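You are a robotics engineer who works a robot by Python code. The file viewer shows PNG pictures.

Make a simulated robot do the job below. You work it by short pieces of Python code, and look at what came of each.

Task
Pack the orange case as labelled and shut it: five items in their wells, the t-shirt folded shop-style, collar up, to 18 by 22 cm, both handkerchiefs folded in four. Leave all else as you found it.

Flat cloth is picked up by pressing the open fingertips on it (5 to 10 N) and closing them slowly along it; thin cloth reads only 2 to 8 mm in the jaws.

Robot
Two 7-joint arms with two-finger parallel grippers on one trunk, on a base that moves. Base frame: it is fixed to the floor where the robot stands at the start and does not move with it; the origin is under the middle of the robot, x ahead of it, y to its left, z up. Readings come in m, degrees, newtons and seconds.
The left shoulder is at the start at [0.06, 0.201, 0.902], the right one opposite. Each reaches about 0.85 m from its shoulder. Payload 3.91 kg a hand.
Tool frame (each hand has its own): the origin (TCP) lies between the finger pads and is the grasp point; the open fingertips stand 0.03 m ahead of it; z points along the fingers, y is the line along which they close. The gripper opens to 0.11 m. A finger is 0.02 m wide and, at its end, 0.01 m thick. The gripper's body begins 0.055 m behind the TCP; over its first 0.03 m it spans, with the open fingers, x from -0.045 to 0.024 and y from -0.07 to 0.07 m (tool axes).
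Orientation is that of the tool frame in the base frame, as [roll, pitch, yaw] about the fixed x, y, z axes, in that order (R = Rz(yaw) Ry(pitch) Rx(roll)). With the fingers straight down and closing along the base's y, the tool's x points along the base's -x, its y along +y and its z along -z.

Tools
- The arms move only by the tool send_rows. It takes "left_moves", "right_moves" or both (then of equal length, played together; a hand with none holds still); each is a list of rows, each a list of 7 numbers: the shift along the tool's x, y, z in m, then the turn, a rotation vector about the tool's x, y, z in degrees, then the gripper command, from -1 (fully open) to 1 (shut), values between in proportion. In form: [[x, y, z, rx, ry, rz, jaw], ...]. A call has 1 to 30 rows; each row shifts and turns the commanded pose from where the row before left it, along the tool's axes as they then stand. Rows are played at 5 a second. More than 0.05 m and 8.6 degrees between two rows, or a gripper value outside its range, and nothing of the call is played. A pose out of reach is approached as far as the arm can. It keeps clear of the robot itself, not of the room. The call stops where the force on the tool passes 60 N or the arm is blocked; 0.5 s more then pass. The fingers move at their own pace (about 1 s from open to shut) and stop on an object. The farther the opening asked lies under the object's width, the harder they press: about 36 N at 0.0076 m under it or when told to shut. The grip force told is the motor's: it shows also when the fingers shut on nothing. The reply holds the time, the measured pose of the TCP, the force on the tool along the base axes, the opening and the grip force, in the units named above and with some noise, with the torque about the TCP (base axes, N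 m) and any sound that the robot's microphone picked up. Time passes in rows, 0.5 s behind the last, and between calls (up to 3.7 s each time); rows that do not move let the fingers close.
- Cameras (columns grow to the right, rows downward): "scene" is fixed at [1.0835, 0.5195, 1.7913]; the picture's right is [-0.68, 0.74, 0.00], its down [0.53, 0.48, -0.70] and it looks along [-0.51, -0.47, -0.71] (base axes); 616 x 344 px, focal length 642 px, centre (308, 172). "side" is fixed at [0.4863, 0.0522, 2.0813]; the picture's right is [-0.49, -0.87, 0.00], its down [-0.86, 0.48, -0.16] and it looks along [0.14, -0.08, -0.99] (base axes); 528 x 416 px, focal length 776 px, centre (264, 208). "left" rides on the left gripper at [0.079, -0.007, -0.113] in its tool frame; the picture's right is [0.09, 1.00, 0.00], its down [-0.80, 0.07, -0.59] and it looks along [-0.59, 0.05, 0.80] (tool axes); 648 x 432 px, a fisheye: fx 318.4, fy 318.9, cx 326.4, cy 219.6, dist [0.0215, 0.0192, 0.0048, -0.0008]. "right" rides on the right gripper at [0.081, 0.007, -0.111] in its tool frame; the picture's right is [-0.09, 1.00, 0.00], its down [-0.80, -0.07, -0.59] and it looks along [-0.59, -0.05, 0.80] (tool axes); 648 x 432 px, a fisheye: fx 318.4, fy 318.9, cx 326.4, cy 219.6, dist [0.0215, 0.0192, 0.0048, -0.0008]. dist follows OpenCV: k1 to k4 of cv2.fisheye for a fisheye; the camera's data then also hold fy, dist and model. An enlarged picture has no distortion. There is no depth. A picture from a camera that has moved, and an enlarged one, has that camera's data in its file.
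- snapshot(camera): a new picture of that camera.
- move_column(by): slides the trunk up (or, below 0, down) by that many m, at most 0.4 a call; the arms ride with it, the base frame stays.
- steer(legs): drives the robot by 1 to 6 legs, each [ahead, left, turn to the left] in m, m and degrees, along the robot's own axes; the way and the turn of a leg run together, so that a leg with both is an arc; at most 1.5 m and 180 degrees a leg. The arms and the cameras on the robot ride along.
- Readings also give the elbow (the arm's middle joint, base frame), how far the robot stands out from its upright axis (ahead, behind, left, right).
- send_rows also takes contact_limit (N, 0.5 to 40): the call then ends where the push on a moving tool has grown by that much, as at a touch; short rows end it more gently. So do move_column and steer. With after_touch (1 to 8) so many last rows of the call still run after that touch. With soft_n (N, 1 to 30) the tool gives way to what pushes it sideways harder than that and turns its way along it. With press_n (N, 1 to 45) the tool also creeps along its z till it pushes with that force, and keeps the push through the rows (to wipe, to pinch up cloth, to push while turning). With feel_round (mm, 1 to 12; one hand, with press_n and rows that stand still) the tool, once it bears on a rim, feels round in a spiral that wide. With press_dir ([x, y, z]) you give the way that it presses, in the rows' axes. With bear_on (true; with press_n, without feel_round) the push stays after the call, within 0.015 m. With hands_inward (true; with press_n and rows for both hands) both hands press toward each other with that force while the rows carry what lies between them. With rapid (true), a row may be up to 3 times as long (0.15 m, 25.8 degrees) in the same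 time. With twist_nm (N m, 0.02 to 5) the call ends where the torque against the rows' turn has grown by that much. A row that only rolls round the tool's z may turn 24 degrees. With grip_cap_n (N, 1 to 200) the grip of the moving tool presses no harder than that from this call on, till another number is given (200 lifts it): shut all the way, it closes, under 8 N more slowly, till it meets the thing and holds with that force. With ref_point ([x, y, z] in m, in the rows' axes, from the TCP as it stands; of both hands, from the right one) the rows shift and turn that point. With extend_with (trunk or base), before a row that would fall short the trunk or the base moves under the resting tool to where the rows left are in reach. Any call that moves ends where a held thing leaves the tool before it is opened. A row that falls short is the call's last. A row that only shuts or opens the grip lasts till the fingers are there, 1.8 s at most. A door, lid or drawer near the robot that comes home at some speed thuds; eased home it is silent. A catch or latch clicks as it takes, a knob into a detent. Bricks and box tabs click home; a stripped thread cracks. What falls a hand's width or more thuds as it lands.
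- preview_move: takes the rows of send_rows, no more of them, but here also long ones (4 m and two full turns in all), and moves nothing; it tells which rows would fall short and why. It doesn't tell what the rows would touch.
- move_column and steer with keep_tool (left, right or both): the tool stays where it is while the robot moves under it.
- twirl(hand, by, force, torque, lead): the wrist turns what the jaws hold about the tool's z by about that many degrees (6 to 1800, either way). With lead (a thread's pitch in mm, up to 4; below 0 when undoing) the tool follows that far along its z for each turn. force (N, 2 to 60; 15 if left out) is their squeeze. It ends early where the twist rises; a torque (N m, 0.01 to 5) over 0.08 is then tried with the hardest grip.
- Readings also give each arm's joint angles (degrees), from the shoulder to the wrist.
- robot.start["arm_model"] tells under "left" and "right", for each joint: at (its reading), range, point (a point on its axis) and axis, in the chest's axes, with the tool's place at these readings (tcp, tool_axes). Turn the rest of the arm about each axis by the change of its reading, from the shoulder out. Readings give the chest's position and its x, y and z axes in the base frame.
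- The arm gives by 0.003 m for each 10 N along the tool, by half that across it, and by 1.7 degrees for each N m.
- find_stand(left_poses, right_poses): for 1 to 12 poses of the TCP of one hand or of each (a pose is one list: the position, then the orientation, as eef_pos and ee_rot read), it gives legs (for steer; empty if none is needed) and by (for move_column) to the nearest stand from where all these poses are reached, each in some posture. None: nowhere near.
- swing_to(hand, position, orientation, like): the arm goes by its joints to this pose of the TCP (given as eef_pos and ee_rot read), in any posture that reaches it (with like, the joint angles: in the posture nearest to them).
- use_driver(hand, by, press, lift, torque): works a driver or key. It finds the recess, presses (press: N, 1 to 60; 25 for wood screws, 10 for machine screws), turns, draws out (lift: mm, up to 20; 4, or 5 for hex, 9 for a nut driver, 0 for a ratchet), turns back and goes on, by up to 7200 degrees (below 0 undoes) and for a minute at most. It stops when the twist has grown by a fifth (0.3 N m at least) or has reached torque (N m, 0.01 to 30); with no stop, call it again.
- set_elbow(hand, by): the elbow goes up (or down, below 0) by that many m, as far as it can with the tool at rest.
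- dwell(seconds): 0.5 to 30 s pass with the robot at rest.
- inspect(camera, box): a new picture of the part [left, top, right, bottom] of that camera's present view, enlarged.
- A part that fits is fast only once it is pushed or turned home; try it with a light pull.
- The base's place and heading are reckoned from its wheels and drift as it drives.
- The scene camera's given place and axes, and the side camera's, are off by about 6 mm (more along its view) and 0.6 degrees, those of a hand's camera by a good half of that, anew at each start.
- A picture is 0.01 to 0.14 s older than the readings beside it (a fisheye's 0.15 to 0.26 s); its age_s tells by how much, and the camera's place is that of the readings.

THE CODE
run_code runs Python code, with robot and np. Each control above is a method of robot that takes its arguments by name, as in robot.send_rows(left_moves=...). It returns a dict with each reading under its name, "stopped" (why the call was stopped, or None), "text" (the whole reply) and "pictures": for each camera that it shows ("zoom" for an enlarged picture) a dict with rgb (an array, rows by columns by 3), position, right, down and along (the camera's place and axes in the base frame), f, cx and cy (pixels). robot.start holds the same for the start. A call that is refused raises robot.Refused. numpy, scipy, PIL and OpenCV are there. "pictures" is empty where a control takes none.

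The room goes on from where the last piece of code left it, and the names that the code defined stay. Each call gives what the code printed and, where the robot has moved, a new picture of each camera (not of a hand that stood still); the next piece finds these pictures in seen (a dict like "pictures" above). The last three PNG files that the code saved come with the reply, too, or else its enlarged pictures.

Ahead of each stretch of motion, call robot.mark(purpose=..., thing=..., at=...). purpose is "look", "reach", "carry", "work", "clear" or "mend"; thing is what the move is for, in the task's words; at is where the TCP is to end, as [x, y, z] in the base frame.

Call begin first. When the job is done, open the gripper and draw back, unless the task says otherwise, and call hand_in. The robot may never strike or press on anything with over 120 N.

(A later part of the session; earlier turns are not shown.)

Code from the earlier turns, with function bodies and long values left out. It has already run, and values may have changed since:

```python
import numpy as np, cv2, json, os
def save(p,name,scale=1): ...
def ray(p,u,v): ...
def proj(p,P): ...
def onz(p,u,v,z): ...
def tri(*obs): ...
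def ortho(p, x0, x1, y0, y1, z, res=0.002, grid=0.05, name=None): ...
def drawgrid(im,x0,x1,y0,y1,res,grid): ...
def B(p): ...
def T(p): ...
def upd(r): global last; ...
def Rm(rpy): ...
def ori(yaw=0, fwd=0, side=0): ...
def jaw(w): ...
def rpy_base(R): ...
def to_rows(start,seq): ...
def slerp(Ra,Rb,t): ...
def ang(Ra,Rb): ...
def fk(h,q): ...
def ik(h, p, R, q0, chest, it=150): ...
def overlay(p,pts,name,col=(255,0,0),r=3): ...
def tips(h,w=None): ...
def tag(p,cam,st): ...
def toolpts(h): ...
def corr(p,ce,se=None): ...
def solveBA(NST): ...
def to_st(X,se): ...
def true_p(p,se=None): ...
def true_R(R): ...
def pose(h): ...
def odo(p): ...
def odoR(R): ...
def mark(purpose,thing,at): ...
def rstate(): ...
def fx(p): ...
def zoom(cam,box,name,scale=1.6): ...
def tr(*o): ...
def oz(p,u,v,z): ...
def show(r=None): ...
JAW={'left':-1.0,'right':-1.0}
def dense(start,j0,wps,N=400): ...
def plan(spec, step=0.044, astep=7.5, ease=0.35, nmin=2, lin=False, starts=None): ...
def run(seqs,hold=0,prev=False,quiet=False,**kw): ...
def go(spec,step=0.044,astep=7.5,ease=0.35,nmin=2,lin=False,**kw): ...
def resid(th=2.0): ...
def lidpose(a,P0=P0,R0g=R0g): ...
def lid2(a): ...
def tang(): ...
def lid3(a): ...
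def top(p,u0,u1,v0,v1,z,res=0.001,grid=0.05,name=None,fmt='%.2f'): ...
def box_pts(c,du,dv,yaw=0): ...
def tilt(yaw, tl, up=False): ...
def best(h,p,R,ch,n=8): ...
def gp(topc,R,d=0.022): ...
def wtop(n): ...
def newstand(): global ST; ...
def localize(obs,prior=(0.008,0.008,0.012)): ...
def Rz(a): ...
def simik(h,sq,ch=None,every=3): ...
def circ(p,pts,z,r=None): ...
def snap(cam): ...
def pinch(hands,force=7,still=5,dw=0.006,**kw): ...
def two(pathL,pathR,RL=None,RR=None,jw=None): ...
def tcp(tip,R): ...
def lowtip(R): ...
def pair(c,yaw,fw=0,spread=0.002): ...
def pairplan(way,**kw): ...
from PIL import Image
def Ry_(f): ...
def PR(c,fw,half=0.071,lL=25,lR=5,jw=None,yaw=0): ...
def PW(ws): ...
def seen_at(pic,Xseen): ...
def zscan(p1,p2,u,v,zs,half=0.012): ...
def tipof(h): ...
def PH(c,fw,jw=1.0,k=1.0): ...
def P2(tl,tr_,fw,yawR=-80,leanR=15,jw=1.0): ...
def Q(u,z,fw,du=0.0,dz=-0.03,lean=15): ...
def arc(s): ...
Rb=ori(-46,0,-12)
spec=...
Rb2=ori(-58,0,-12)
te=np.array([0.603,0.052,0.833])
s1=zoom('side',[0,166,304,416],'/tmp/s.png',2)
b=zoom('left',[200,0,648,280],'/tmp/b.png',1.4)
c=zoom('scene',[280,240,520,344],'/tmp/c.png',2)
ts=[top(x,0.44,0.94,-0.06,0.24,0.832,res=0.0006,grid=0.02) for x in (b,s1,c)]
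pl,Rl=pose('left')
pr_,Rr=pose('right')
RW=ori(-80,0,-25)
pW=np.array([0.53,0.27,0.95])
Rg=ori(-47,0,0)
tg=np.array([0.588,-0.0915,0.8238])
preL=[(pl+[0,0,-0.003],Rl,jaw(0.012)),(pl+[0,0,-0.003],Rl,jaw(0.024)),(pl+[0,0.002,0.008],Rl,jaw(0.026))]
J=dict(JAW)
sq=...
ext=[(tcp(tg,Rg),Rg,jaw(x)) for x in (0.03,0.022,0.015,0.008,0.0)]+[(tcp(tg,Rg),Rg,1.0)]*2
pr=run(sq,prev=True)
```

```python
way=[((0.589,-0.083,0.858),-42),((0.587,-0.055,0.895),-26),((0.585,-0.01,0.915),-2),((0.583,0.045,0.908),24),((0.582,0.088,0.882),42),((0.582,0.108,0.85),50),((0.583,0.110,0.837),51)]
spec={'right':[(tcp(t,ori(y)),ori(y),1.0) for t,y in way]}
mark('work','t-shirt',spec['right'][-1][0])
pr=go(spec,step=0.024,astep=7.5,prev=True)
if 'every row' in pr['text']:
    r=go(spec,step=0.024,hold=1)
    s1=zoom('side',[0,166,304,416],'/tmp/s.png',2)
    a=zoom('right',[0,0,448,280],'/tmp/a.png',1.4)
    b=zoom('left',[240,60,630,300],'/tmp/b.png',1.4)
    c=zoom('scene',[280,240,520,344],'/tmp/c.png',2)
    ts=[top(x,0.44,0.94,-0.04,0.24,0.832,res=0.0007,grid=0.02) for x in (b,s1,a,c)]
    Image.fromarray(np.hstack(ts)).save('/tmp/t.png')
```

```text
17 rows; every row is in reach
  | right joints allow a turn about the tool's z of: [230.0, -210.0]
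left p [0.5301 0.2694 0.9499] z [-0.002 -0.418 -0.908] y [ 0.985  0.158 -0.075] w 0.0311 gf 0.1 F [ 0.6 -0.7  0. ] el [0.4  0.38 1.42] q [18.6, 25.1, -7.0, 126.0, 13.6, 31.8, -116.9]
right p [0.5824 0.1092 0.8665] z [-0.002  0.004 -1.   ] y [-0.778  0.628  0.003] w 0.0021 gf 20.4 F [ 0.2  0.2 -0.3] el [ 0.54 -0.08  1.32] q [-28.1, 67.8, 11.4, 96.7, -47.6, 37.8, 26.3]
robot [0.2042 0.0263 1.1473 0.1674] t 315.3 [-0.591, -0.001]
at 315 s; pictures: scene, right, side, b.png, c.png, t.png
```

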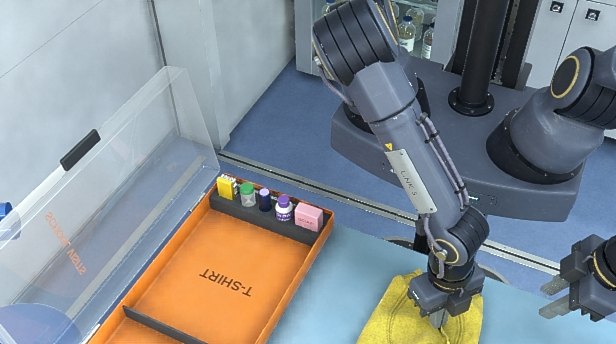

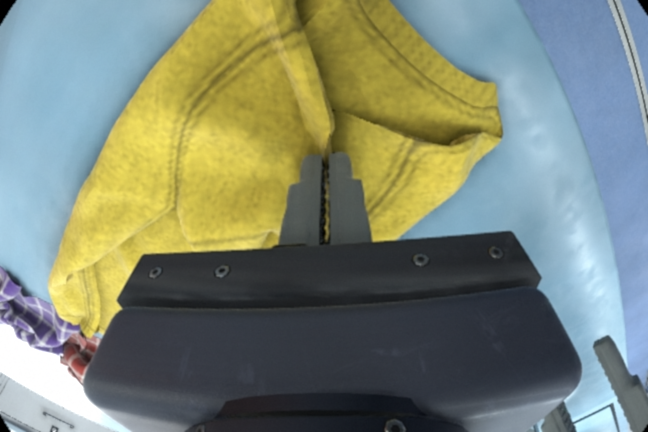

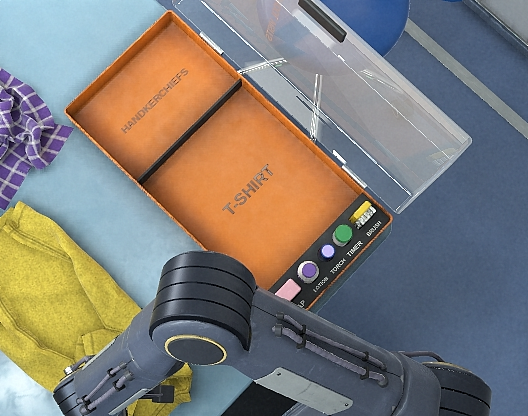

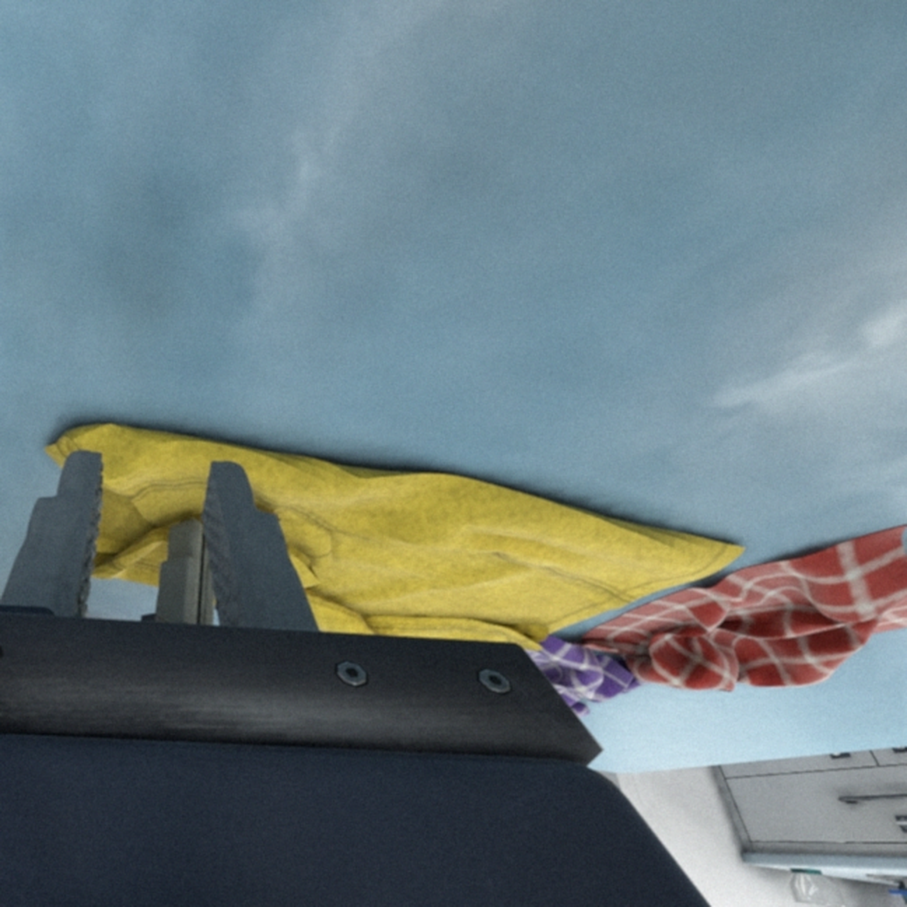

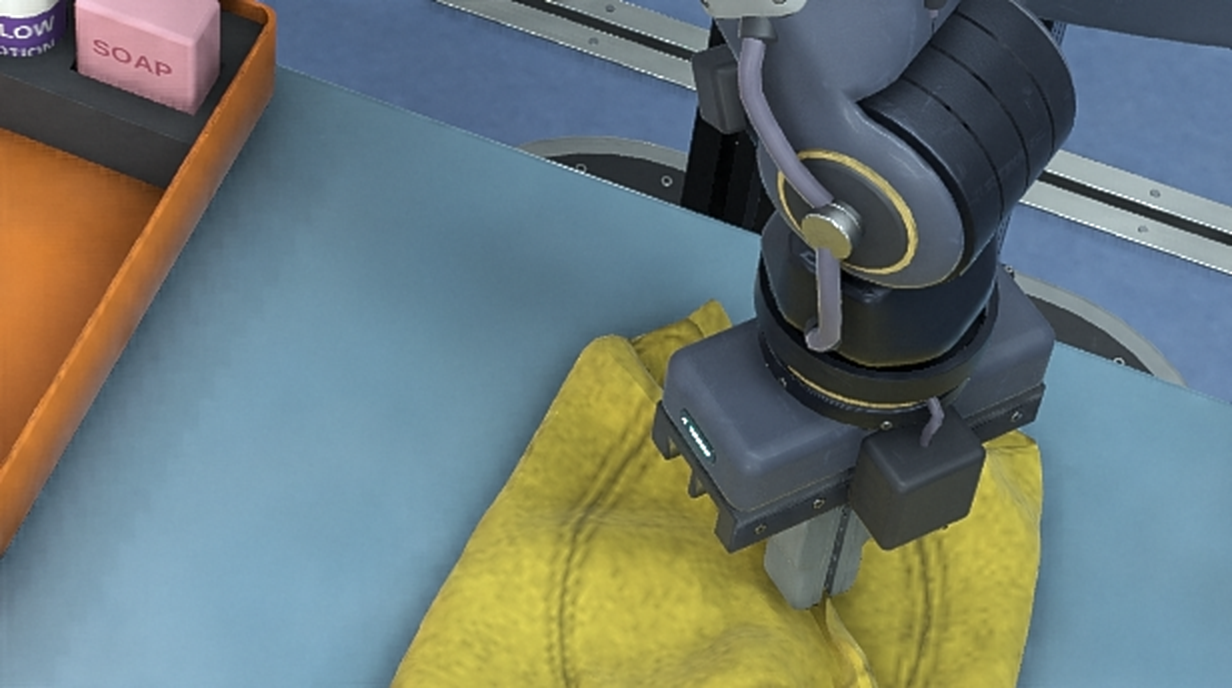

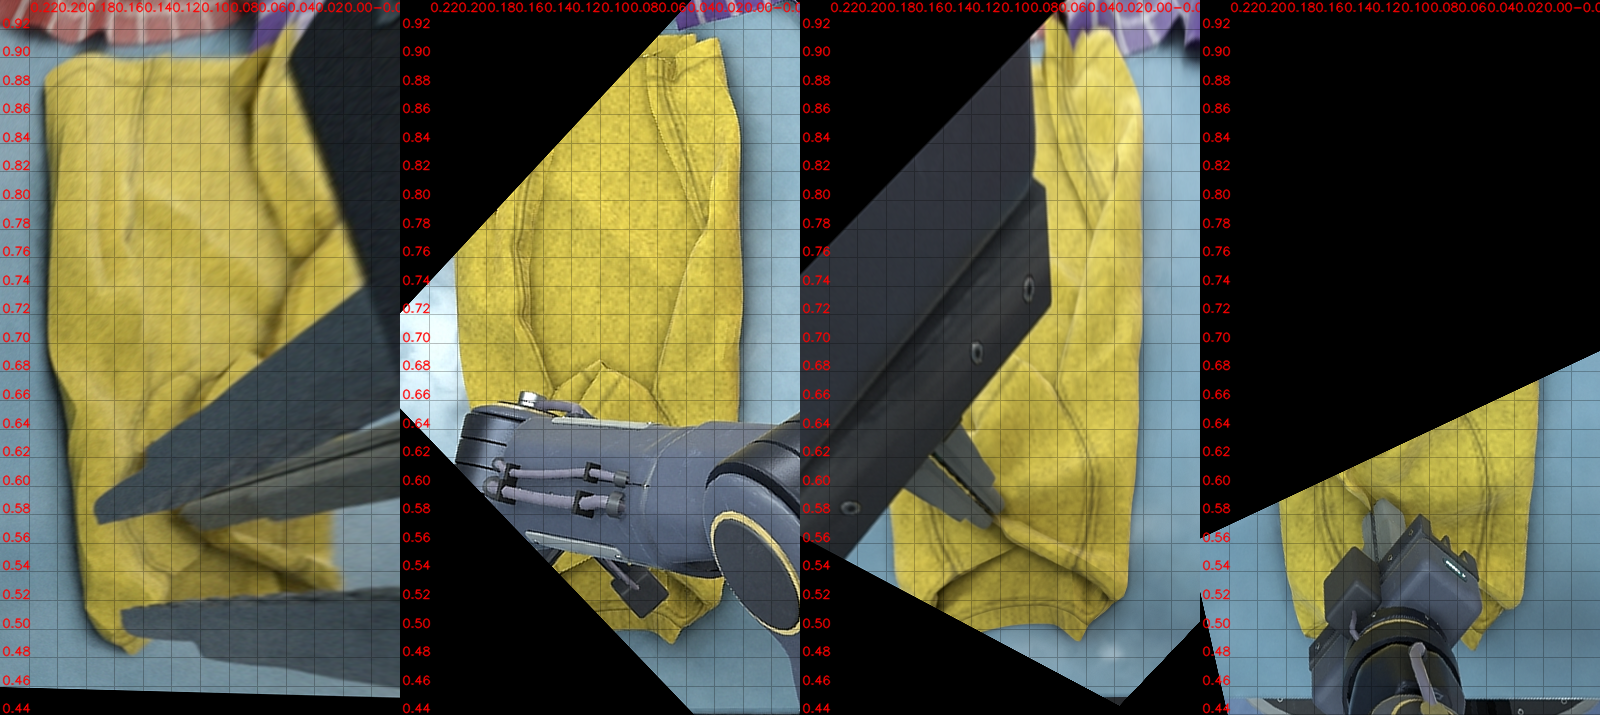

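```python
Rq=ori(68); te=np.array([0.563,0.122,0.838])
r=go({'right':[(tcp(te,Rq),Rq,1.0)]},step=0.012,hold=1)
s1=zoom('side',[0,166,304,416],'/tmp/s.png',2)
a=zoom('right',[0,0,448,280],'/tmp/a.png',1.4)
c=zoom('scene',[280,240,520,344],'/tmp/c.png',2)
ts=[top(x,0.44,0.94,-0.04,0.24,0.832,res=0.0006,grid=0.02) for x in (s1,a,c)]
Image.fromarray(np.hstack(ts)).save('/tmp/t.png')
```

```text
| right joints allow a turn about the tool's z of: [240.0, -200.0]
left p [0.5301 0.2695 0.9498] z [-0.002 -0.418 -0.908] y [ 0.985  0.158 -0.075] w 0.0311 gf 0.1 F [ 0.7 -0.6 -0.1] el [0.4  0.38 1.42] q [18.6, 25.1, -7.0, 126.0, 13.6, 31.8, -116.9]
right p [0.5633 0.1227 0.8685] z [ 0.001 -0.008 -1.   ] y [-0.926  0.377 -0.003] w 0.0021 gf 20.1 F [ 0.3 -0.2 -0.9] el [ 0.54 -0.07  1.32] q [-29.2, 68.6, 14.3, 97.5, -51.2, 39.6, 15.4]
robot [0.2042 0.0264 1.1473 0.1674] t 316.4 [-0.591, -0.001]
at 316 s; pictures: scene, right, side, a.png, c.png, t.png
```

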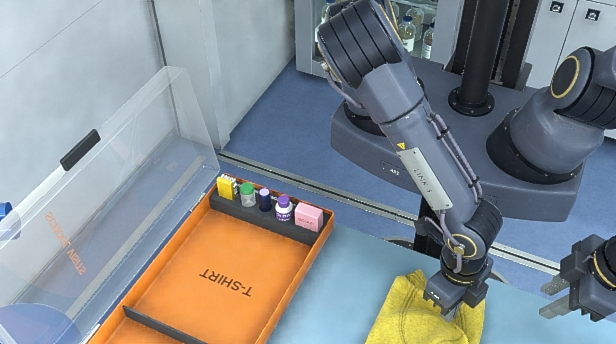

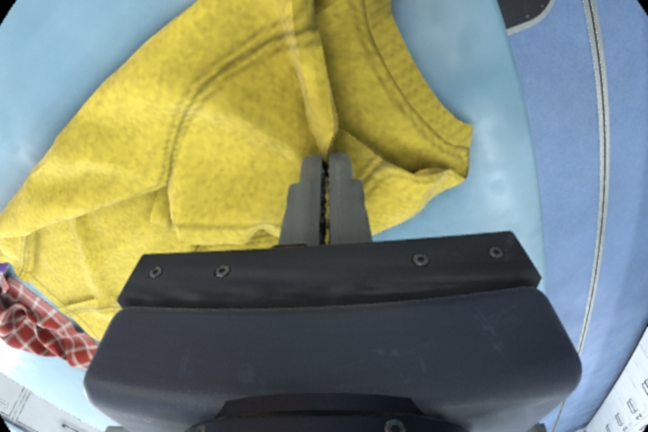

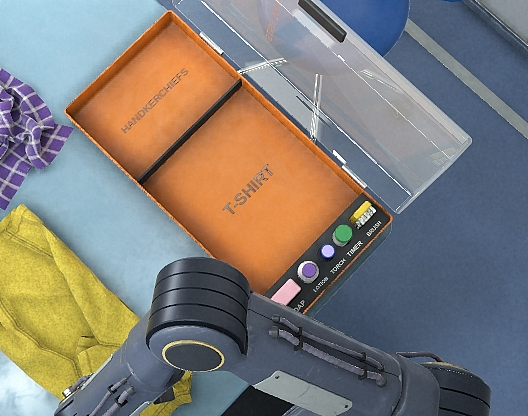

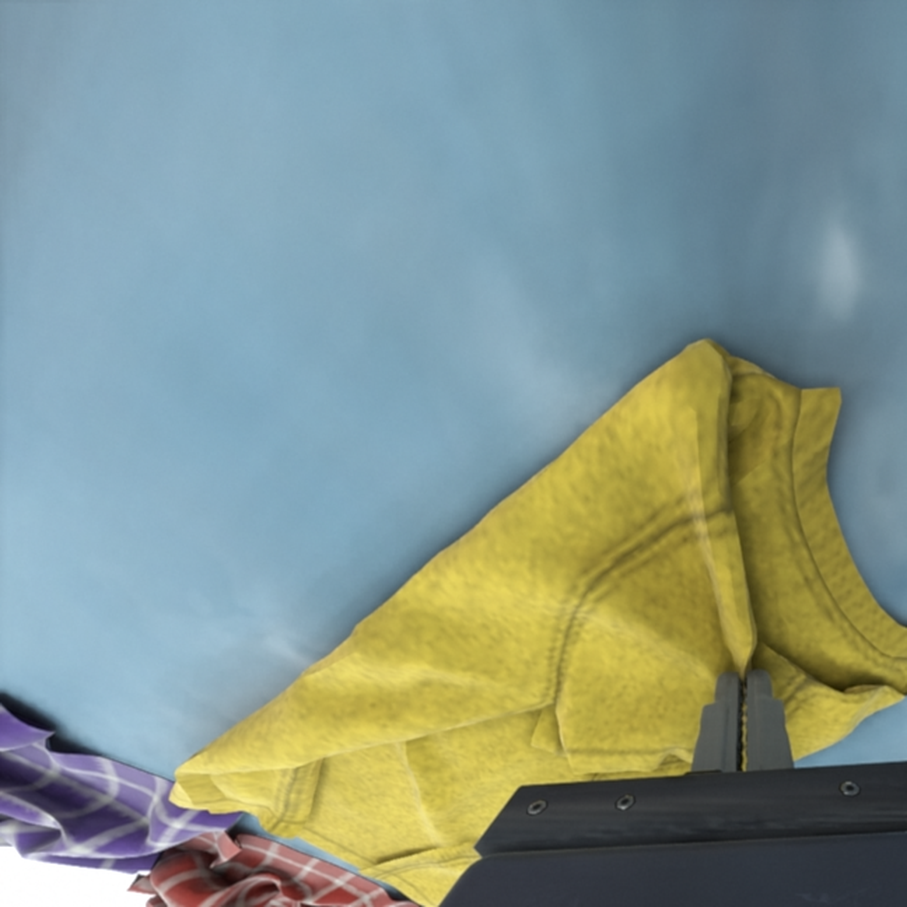

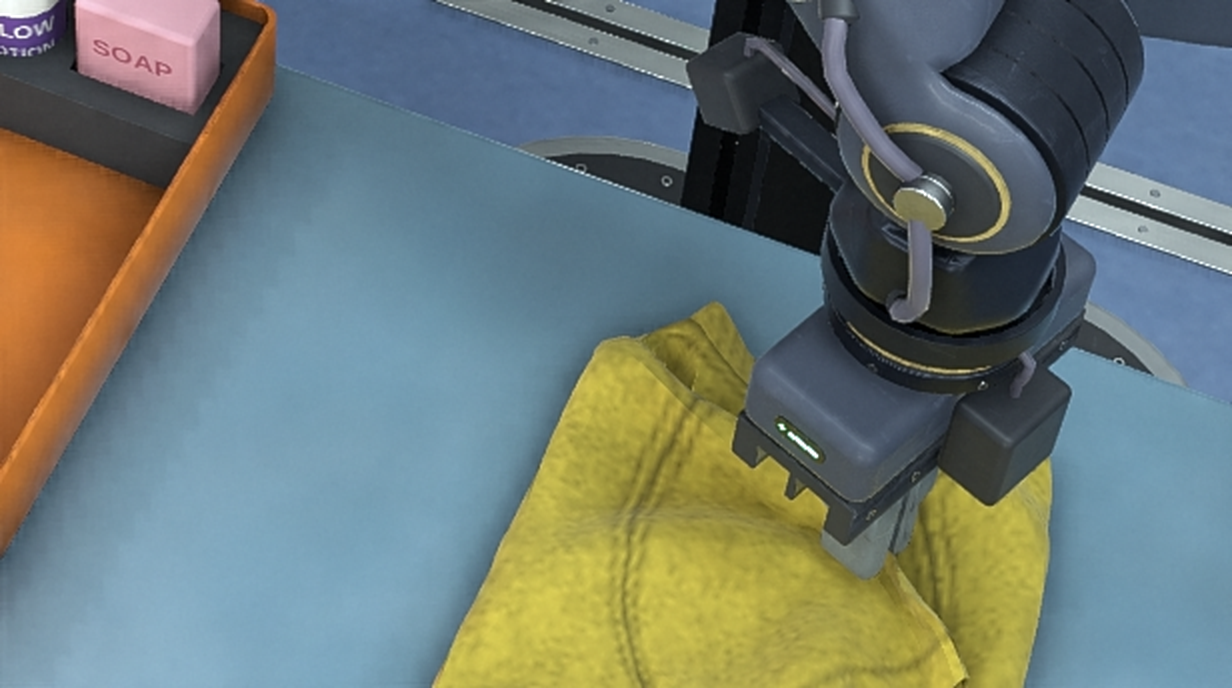

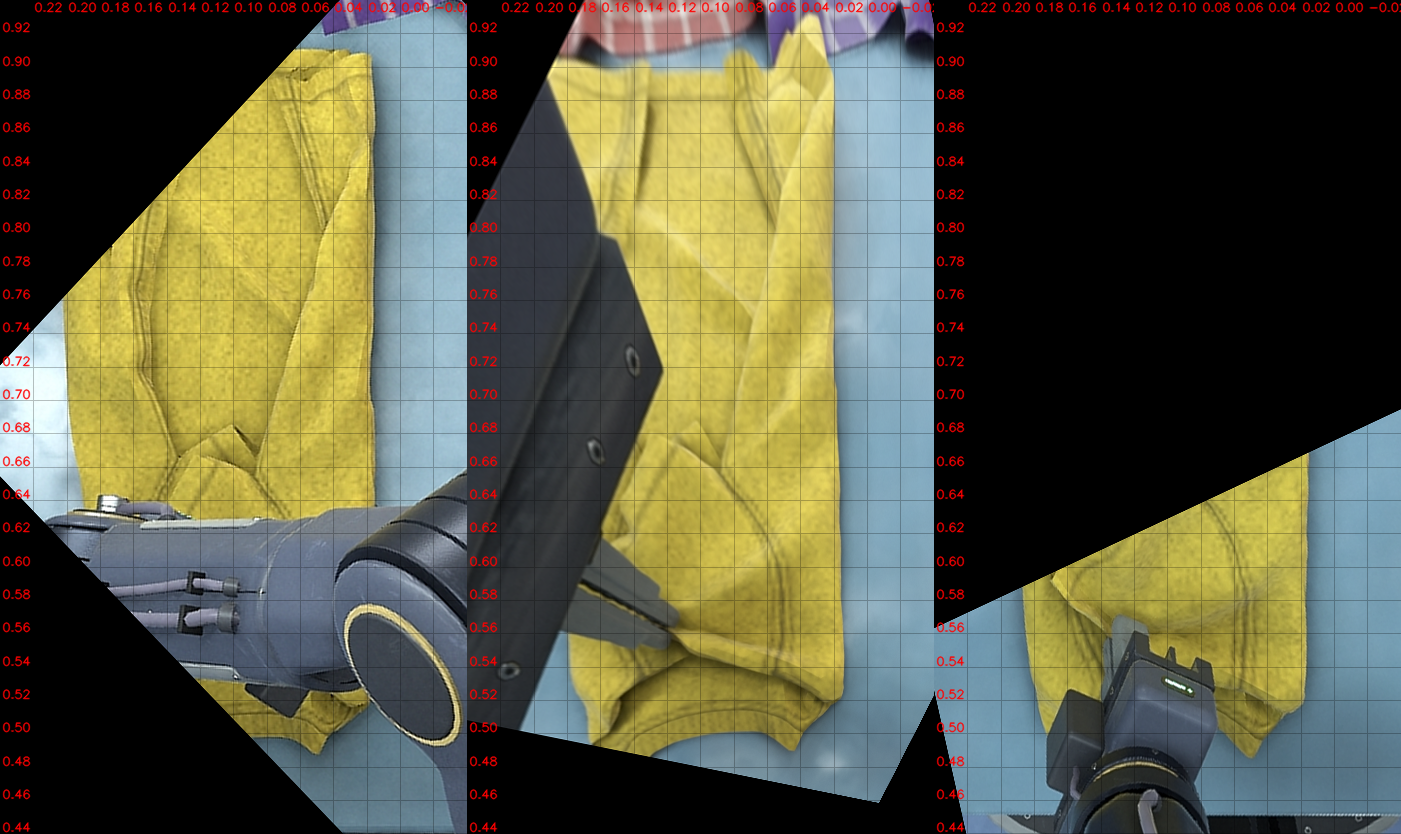

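```python
pl,Rl=pose('left'); pr_,Rr=pose('right')
RWr=ori(-90,0,7); pWr=tcp((0.535,0.02,0.915),RWr)
Rg=ori(-5,14,0); tg=np.array([0.795,0.155,0.89])
mark('work','t-shirt',tcp(tg,Rg))
preR=[(pr_+[0,0,-0.002],Rr,jaw(0.012)),(pr_+[0,0,-0.002],Rr,jaw(0.024)),(pr_+[0,0,0.01],Rr,jaw(0.026))]
J=dict(JAW); JAW['right']=jaw(0.026)
sq=plan({'right':[(pr_+[-0.002,-0.01,0.055],ori(58),jaw(0.028)),((0.55,0.04,0.95),ori(5,0,2),jaw(0.03)),((0.54,0.018,0.95),ori(-45,0,4),jaw(0.032)),(pWr,RWr,jaw(0.034))],
         'left':[(pl+[0.01,0,0],Rl,jaw(0.032)),((0.64,0.255,0.955),ori(-55,4,-17),jaw(0.03)),((0.74,0.205,0.945),ori(-28,10,-7),jaw(0.03)),(tcp(tg,Rg),Rg,jaw(0.028))]},starts={'right':preR[-1][:2],'left':(pl,Rl)},astep=8.2)
JAW.update(J)
sq['right']=preR+sq['right']; sq['left']=[(pl,Rl,JAW['left'])]*3+sq['left']
pr=run(sq,prev=True)
if 'every row' in pr['text']:
    r=run(sq)
    s1=zoom('side',[0,166,304,416],'/tmp/s.png',2)
    b=zoom('left',[80,0,480,260],'/tmp/b.png',1.6)
    a=zoom('right',[200,0,648,260],'/tmp/a.png',1.6)
    ts=[top(x,0.44,0.94,-0.04,0.24,0.834,res=0.0006,grid=0.02) for x in (b,s1,a)]
    Image.fromarray(np.hstack(ts)).save('/tmp/t.png')
```

```text
24 rows; every row is in reach
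  | left joints allow a turn about the tool's z of: [220.0, -120.0]
  | right joints allow a turn about the tool's z of: [110.0, -350.0]
left p [0.7881 0.1542 0.9208] z [ 0.246 -0.003 -0.969] y [0.085 0.996 0.019] w 0.0283 gf 0.0 F [-0.7  0.   0. ] el [0.52 0.13 1.34] q [-32.2, 63.6, -40.4, 84.8, 26.5, 30.5, -15.1]
right p [0.5342 0.0149 0.9446] z [ 0.005  0.125 -0.992] y [1.    0.    0.005] w 0.0339 gf 0.1 F [ 0.3  0.4 -0.7] el [ 0.43 -0.11  1.43] q [-43.1, 44.2, -15.5, 122.2, -1.2, 21.0, 122.5]
robot [0.2045 0.0251 1.1465 0.1674] t 322.1 [-0.591, -0.001]
at 322 s; pictures: scene, right, left, side, b.png, a.png, t.png
```

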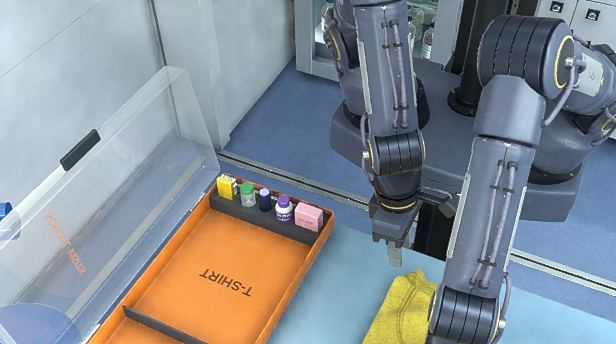

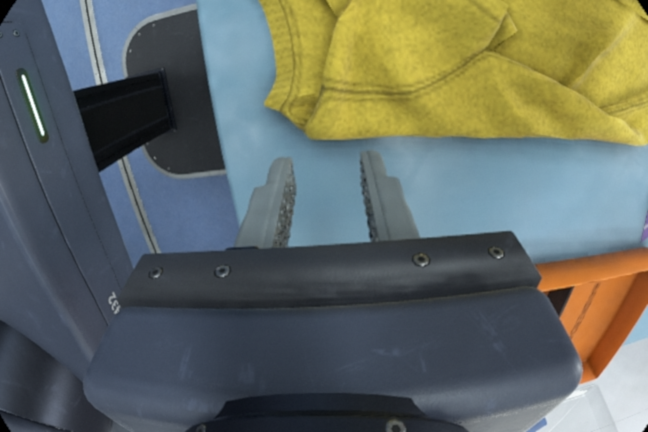

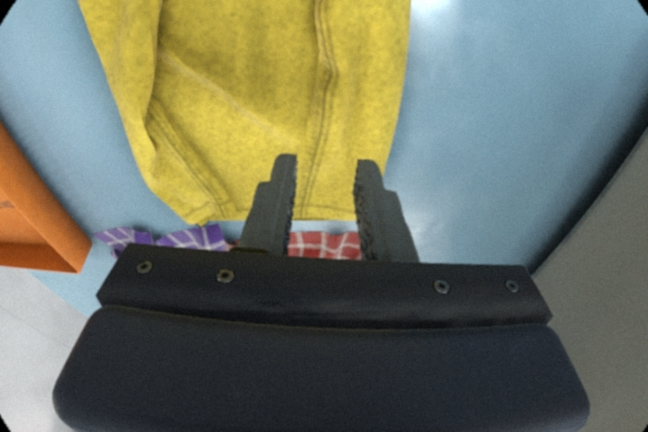

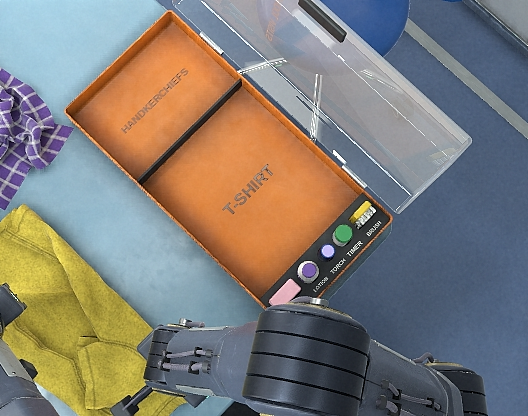

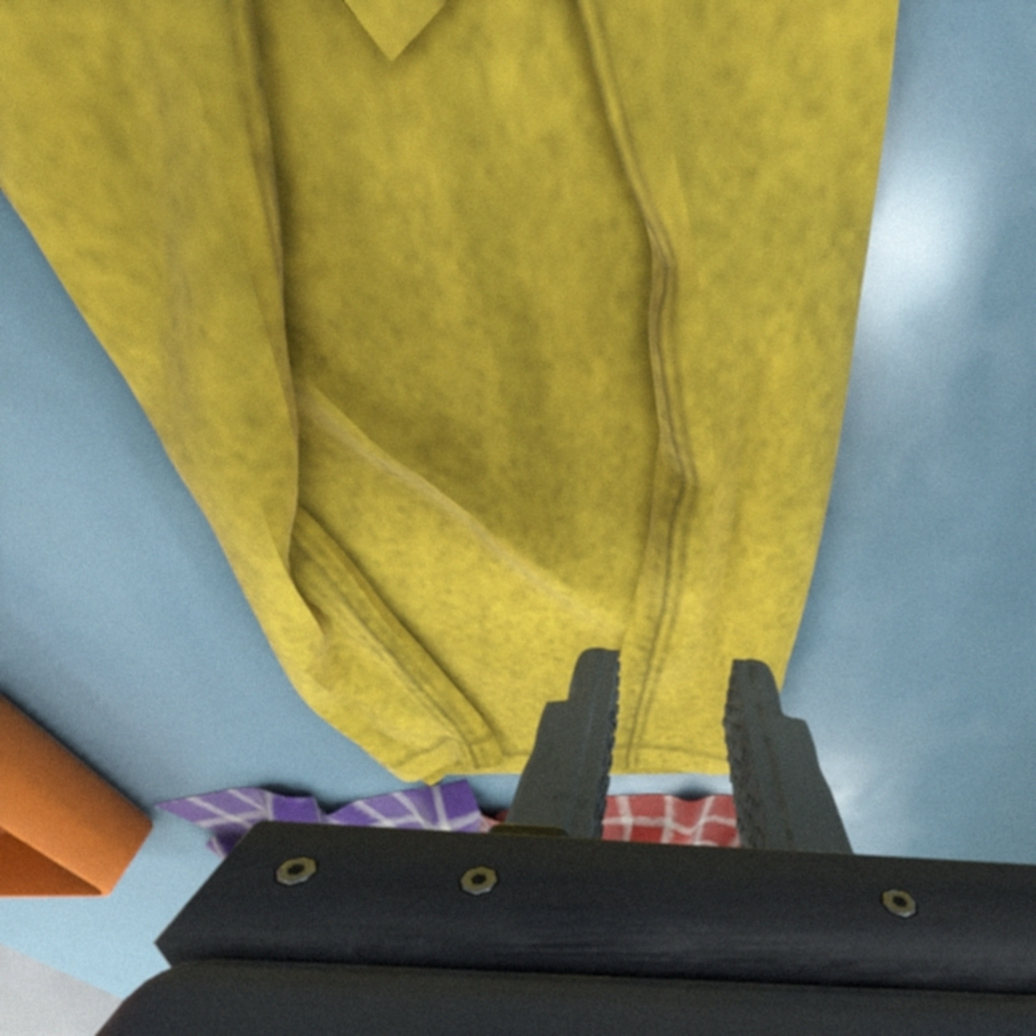

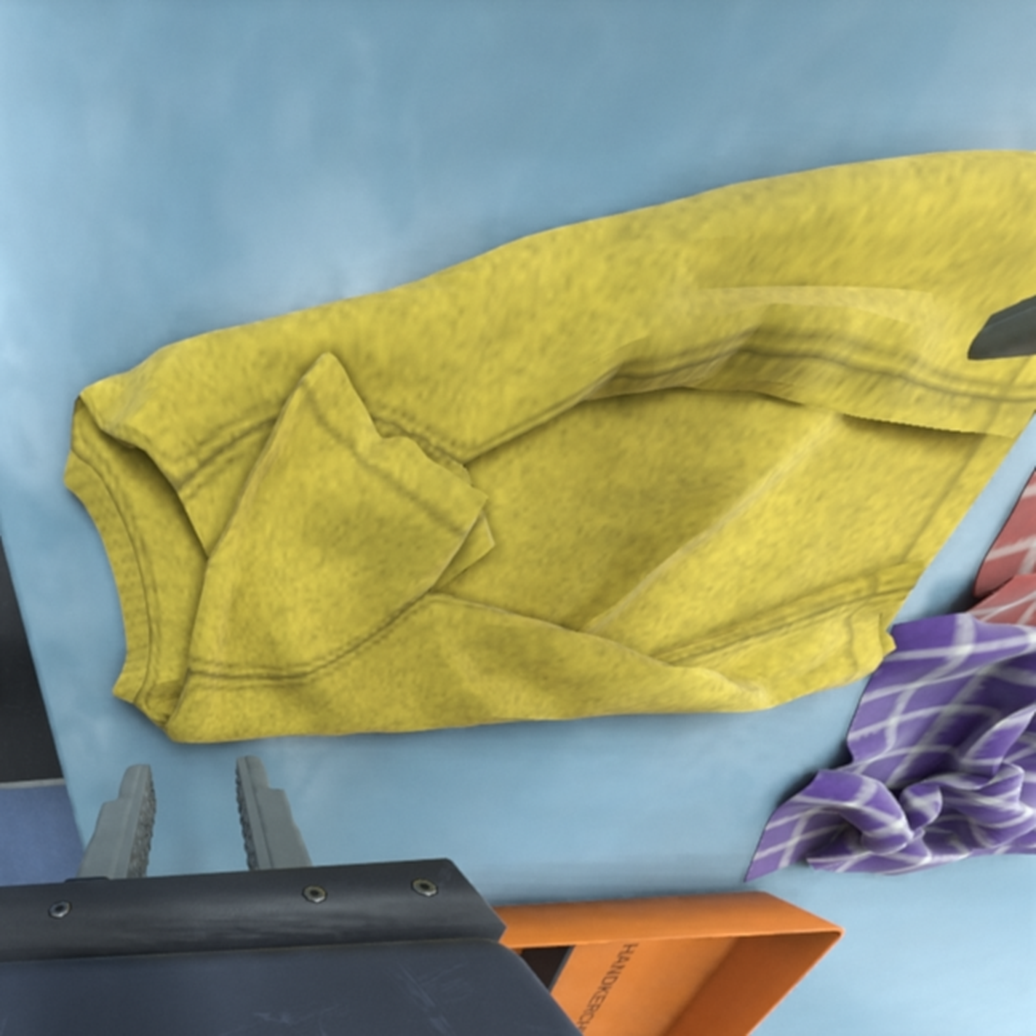

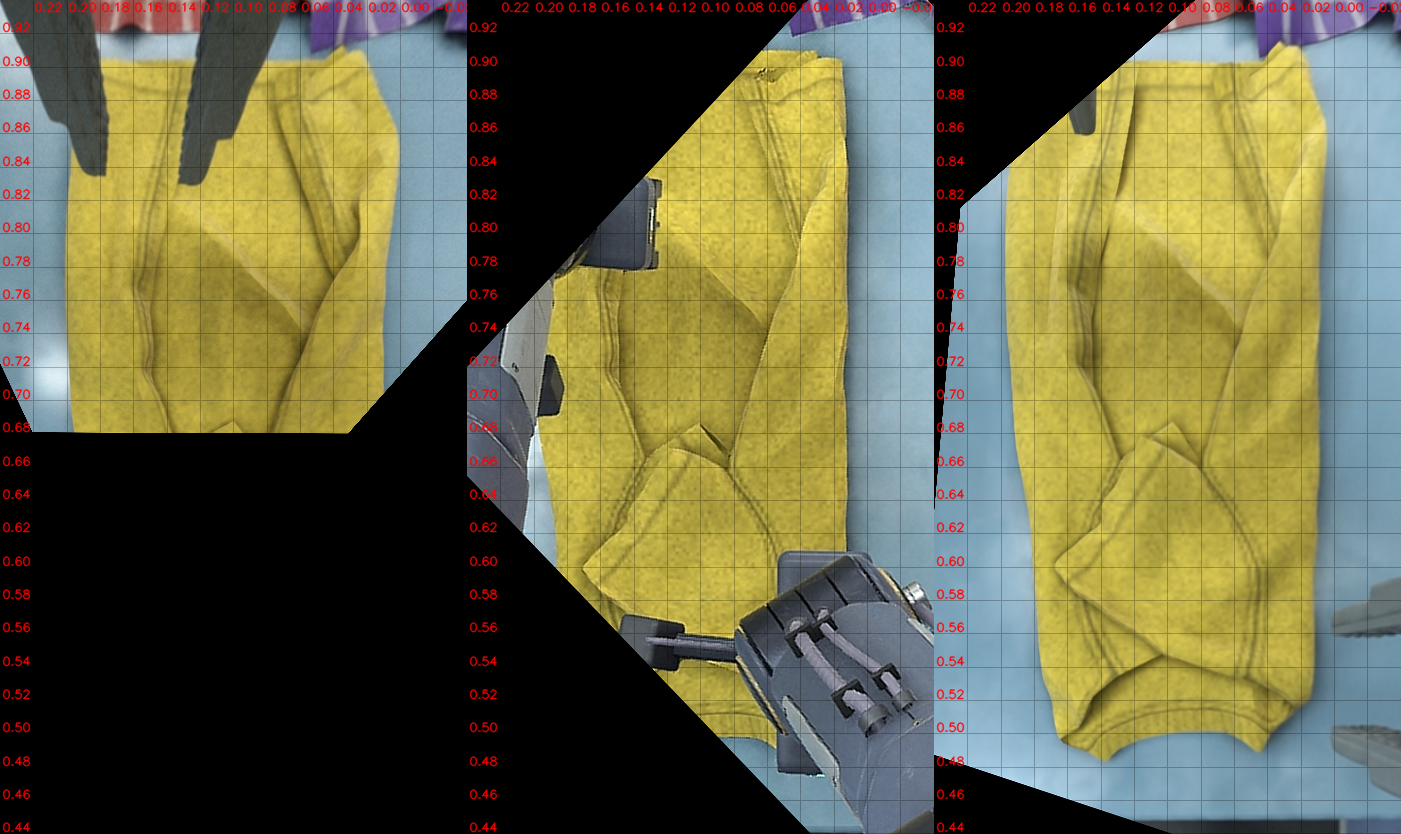

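```python
Rg=ori(0,12,0); tg=np.array([0.772,0.153,0.8278])
mark('work','t-shirt',tcp(tg,Rg))
sq=plan({'left':[(tcp(tg+[0,0,0.025],Rg),Rg,jaw(0.028)),(tcp(tg,Rg),Rg,jaw(0.028))]})['left']
P=lambda t,j,R=Rg:(tcp(np.array(t,float),R),R,j)
sq+=[P(tg,jaw(x)) for x in (0.021,0.014,0.007,0.0)]+[P(tg,1.0)]*2
sq+=[P(tg+[0,-0.004,0.006],1.0),P(tg+[0,-0.013,0.007],1.0),P(tg+[0,-0.022,0.004],1.0),P(tg+[0,-0.024,0.002],1.0)]
t2=tg+[0,-0.024,0.002]
sq+=[P(t2,jaw(0.012)),P(t2,jaw(0.022)),P(t2+[0,0,0.012],jaw(0.024)),P(t2+[0.002,-0.006,0.04],jaw(0.026))]
Rg2=ori(-15,12,-8)
sq+=[P((0.782,0.09,0.885),jaw(0.03),ori(-7,12,-4)),P((0.79,0.055,0.887),jaw(0.032),ori(-12,12,-7)),P((0.793,0.04,0.885),jaw(0.032),Rg2)]
pr=run({'left':sq},prev=True)
if 'every row' in pr['text']:
    r=run({'left':sq})
    s1=zoom('side',[0,166,304,416],'/tmp/s.png',2)
    b=zoom('left',[160,0,560,260],'/tmp/b.png',1.6)
    a=zoom('right',[200,0,648,260],'/tmp/a.png',1.6)
    ts=[top(x,0.64,0.94,-0.04,0.24,0.838,res=0.0006,grid=0.02) for x in (b,s1,a)]
    Image.fromarray(np.hstack(ts)).save('/tmp/t.png')
```

```text
19 rows; every row is in reach
  | left joints allow a turn about the tool's z of: [210.0, -90.0]
left p [0.7866 0.0443 0.9138] z [ 0.206 -0.137 -0.969] y [ 0.253  0.964 -0.083] w 0.0322 gf 0.1 F [-0.2 -0.2  0.1] el [0.52 0.1  1.33] q [-35.5, 68.1, -33.8, 77.9, 28.4, 34.2, -16.2]
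right p [0.5342 0.0144 0.9441] z [ 0.005  0.125 -0.992] y [1.    0.004 0.005] w 0.0339 gf 0.1 F [ 0.   0.1 -0.4] el [ 0.44 -0.11  1.43] q [-43.0, 44.3, -15.4, 122.3, -1.3, 20.8, 122.4]
robot [0.2046 0.025  1.1469 0.1729] t 332.9 [-0.591, -0.001]
at 333 s; pictures: scene, left, side, b.png, a.png, t.png
```

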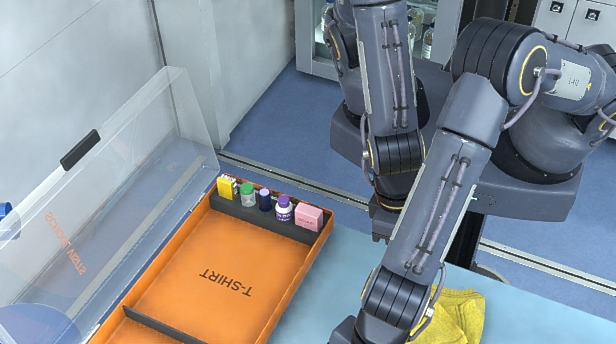

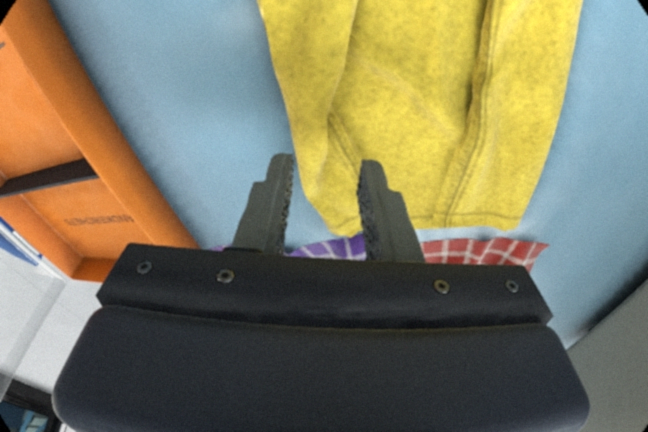

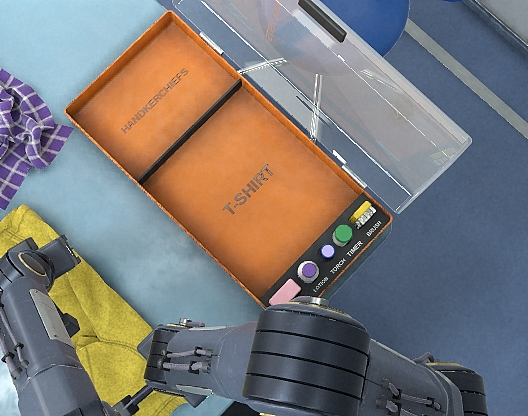

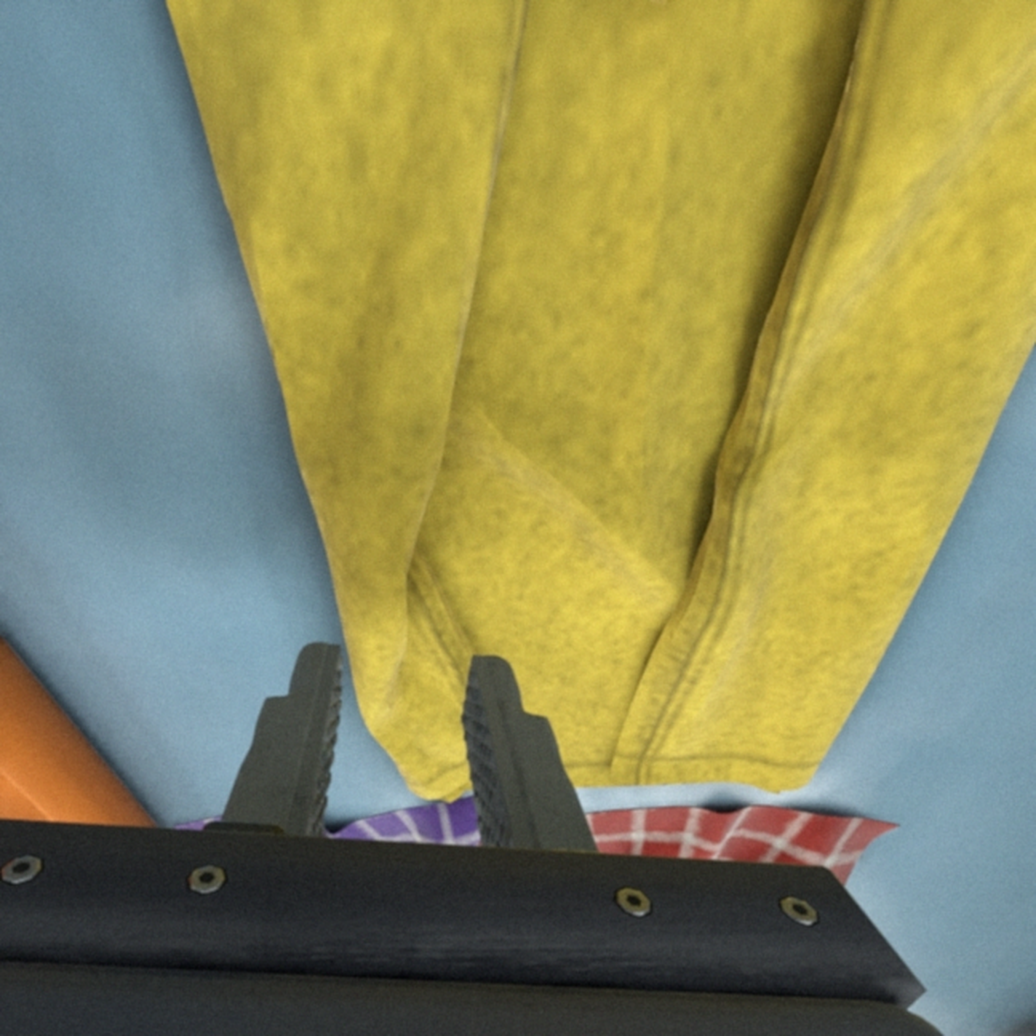

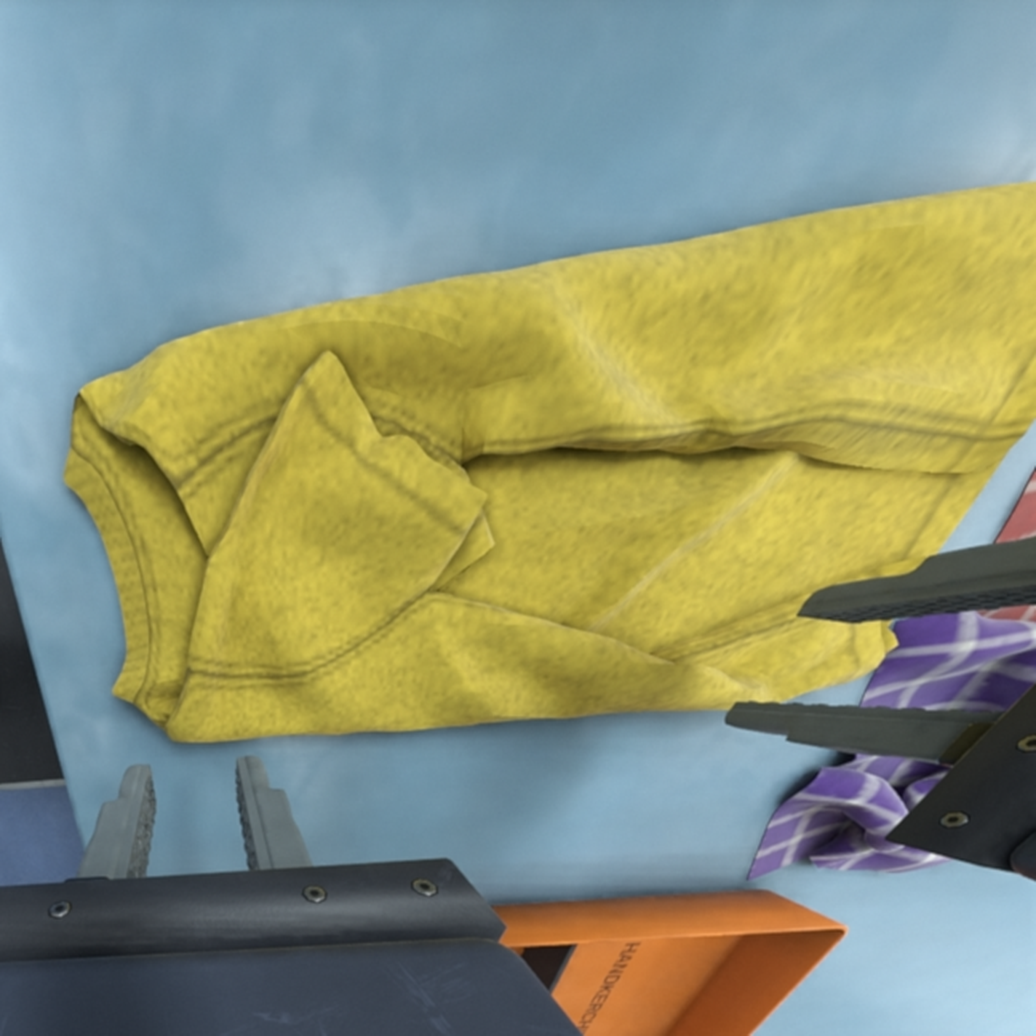

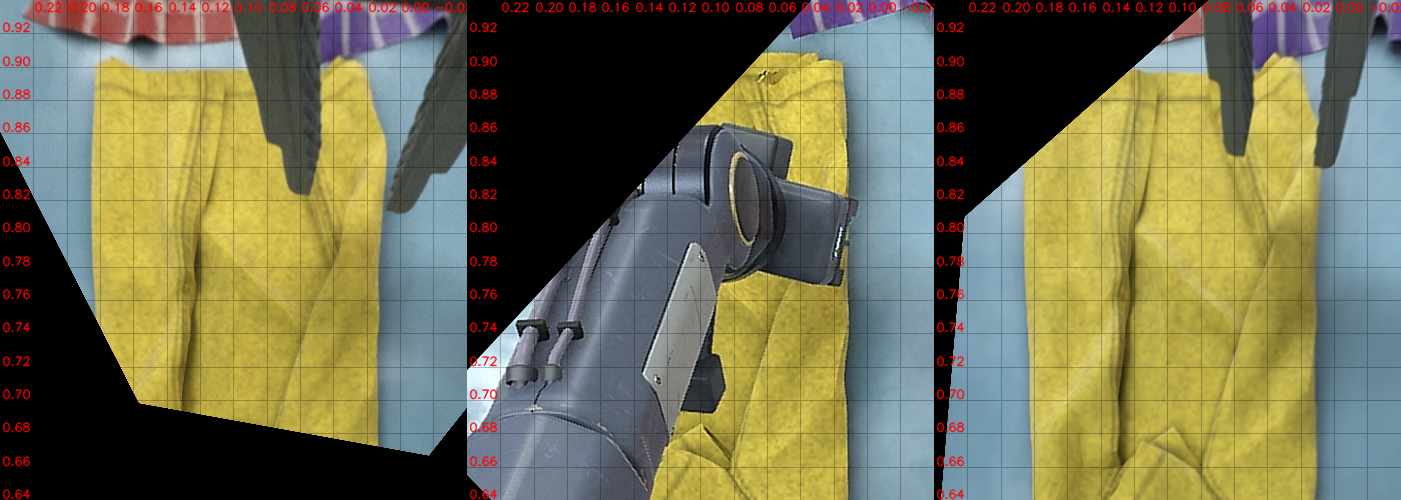

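```python
RL4=ori(-90,0,-20); RR4=ori(-90,0,7)
tL=np.array([0.514,0.154,0.8295]); tR=np.array([0.524,0.037,0.8275])
mark('reach','t-shirt',tcp(tL,RL4))
pr_,Rr=pose('right')
spec={'left':[((0.73,0.12,0.935),ori(-35,8,-12),jaw(0.036)),((0.61,0.185,0.94),ori(-72,2,-19),jaw(0.046)),(tcp(tL+[0,0.012,0.04],RL4),RL4,jaw(0.05)),(tcp(tL,RL4),RL4,jaw(0.05))],
      'right':[(pr_,Rr,jaw(0.038)),(pr_+[-0.004,0.005,-0.012],Rr,jaw(0.046)),(tcp(tR+[0,-0.004,0.04],RR4),RR4,jaw(0.05)),(tcp(tR,RR4),RR4,jaw(0.05))]}
pr=go(spec,prev=True)
if 'every row' in pr['text']:
    r=go(spec,quiet=True)
    r=pinch(['left','right'],7,still=2)
    a=zoom('right',[200,20,460,250],'/tmp/a.png',1.2)
    b=zoom('left',[200,20,460,250],'/tmp/b.png',1.2)
```

```text
13 rows; every row is in reach
  | left joints allow a turn about the tool's z of: [230.0, -360.0]
  | right joints allow a turn about the tool's z of: [120.0, -360.0]
left p [0.5141 0.1632 0.8551] z [ 0.006 -0.339 -0.941] y [1.    0.    0.007] w 0.0063 gf 8.7 F [ 0.7 -0.5  7.4] el [0.51 0.34 1.34] q [8.4, 49.0, -0.3, 131.4, 3.4, -0.8, -102.3]
right p [0.525  0.0356 0.8546] z [ 0.     0.122 -0.993] y [ 1.    -0.004  0.   ] w 0.0073 gf 9.4 F [ 1.  -0.   7.1] el [ 0.49 -0.05  1.36] q [-40.5, 61.8, -12.7, 118.7, 2.0, 7.3, 122.1]
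robot [0.2037 0.0258 1.1465 0.1674] t 345.2 [-0.591, -0.001]
at 345 s; pictures: scene, right, left, side, a.png, b.png
```

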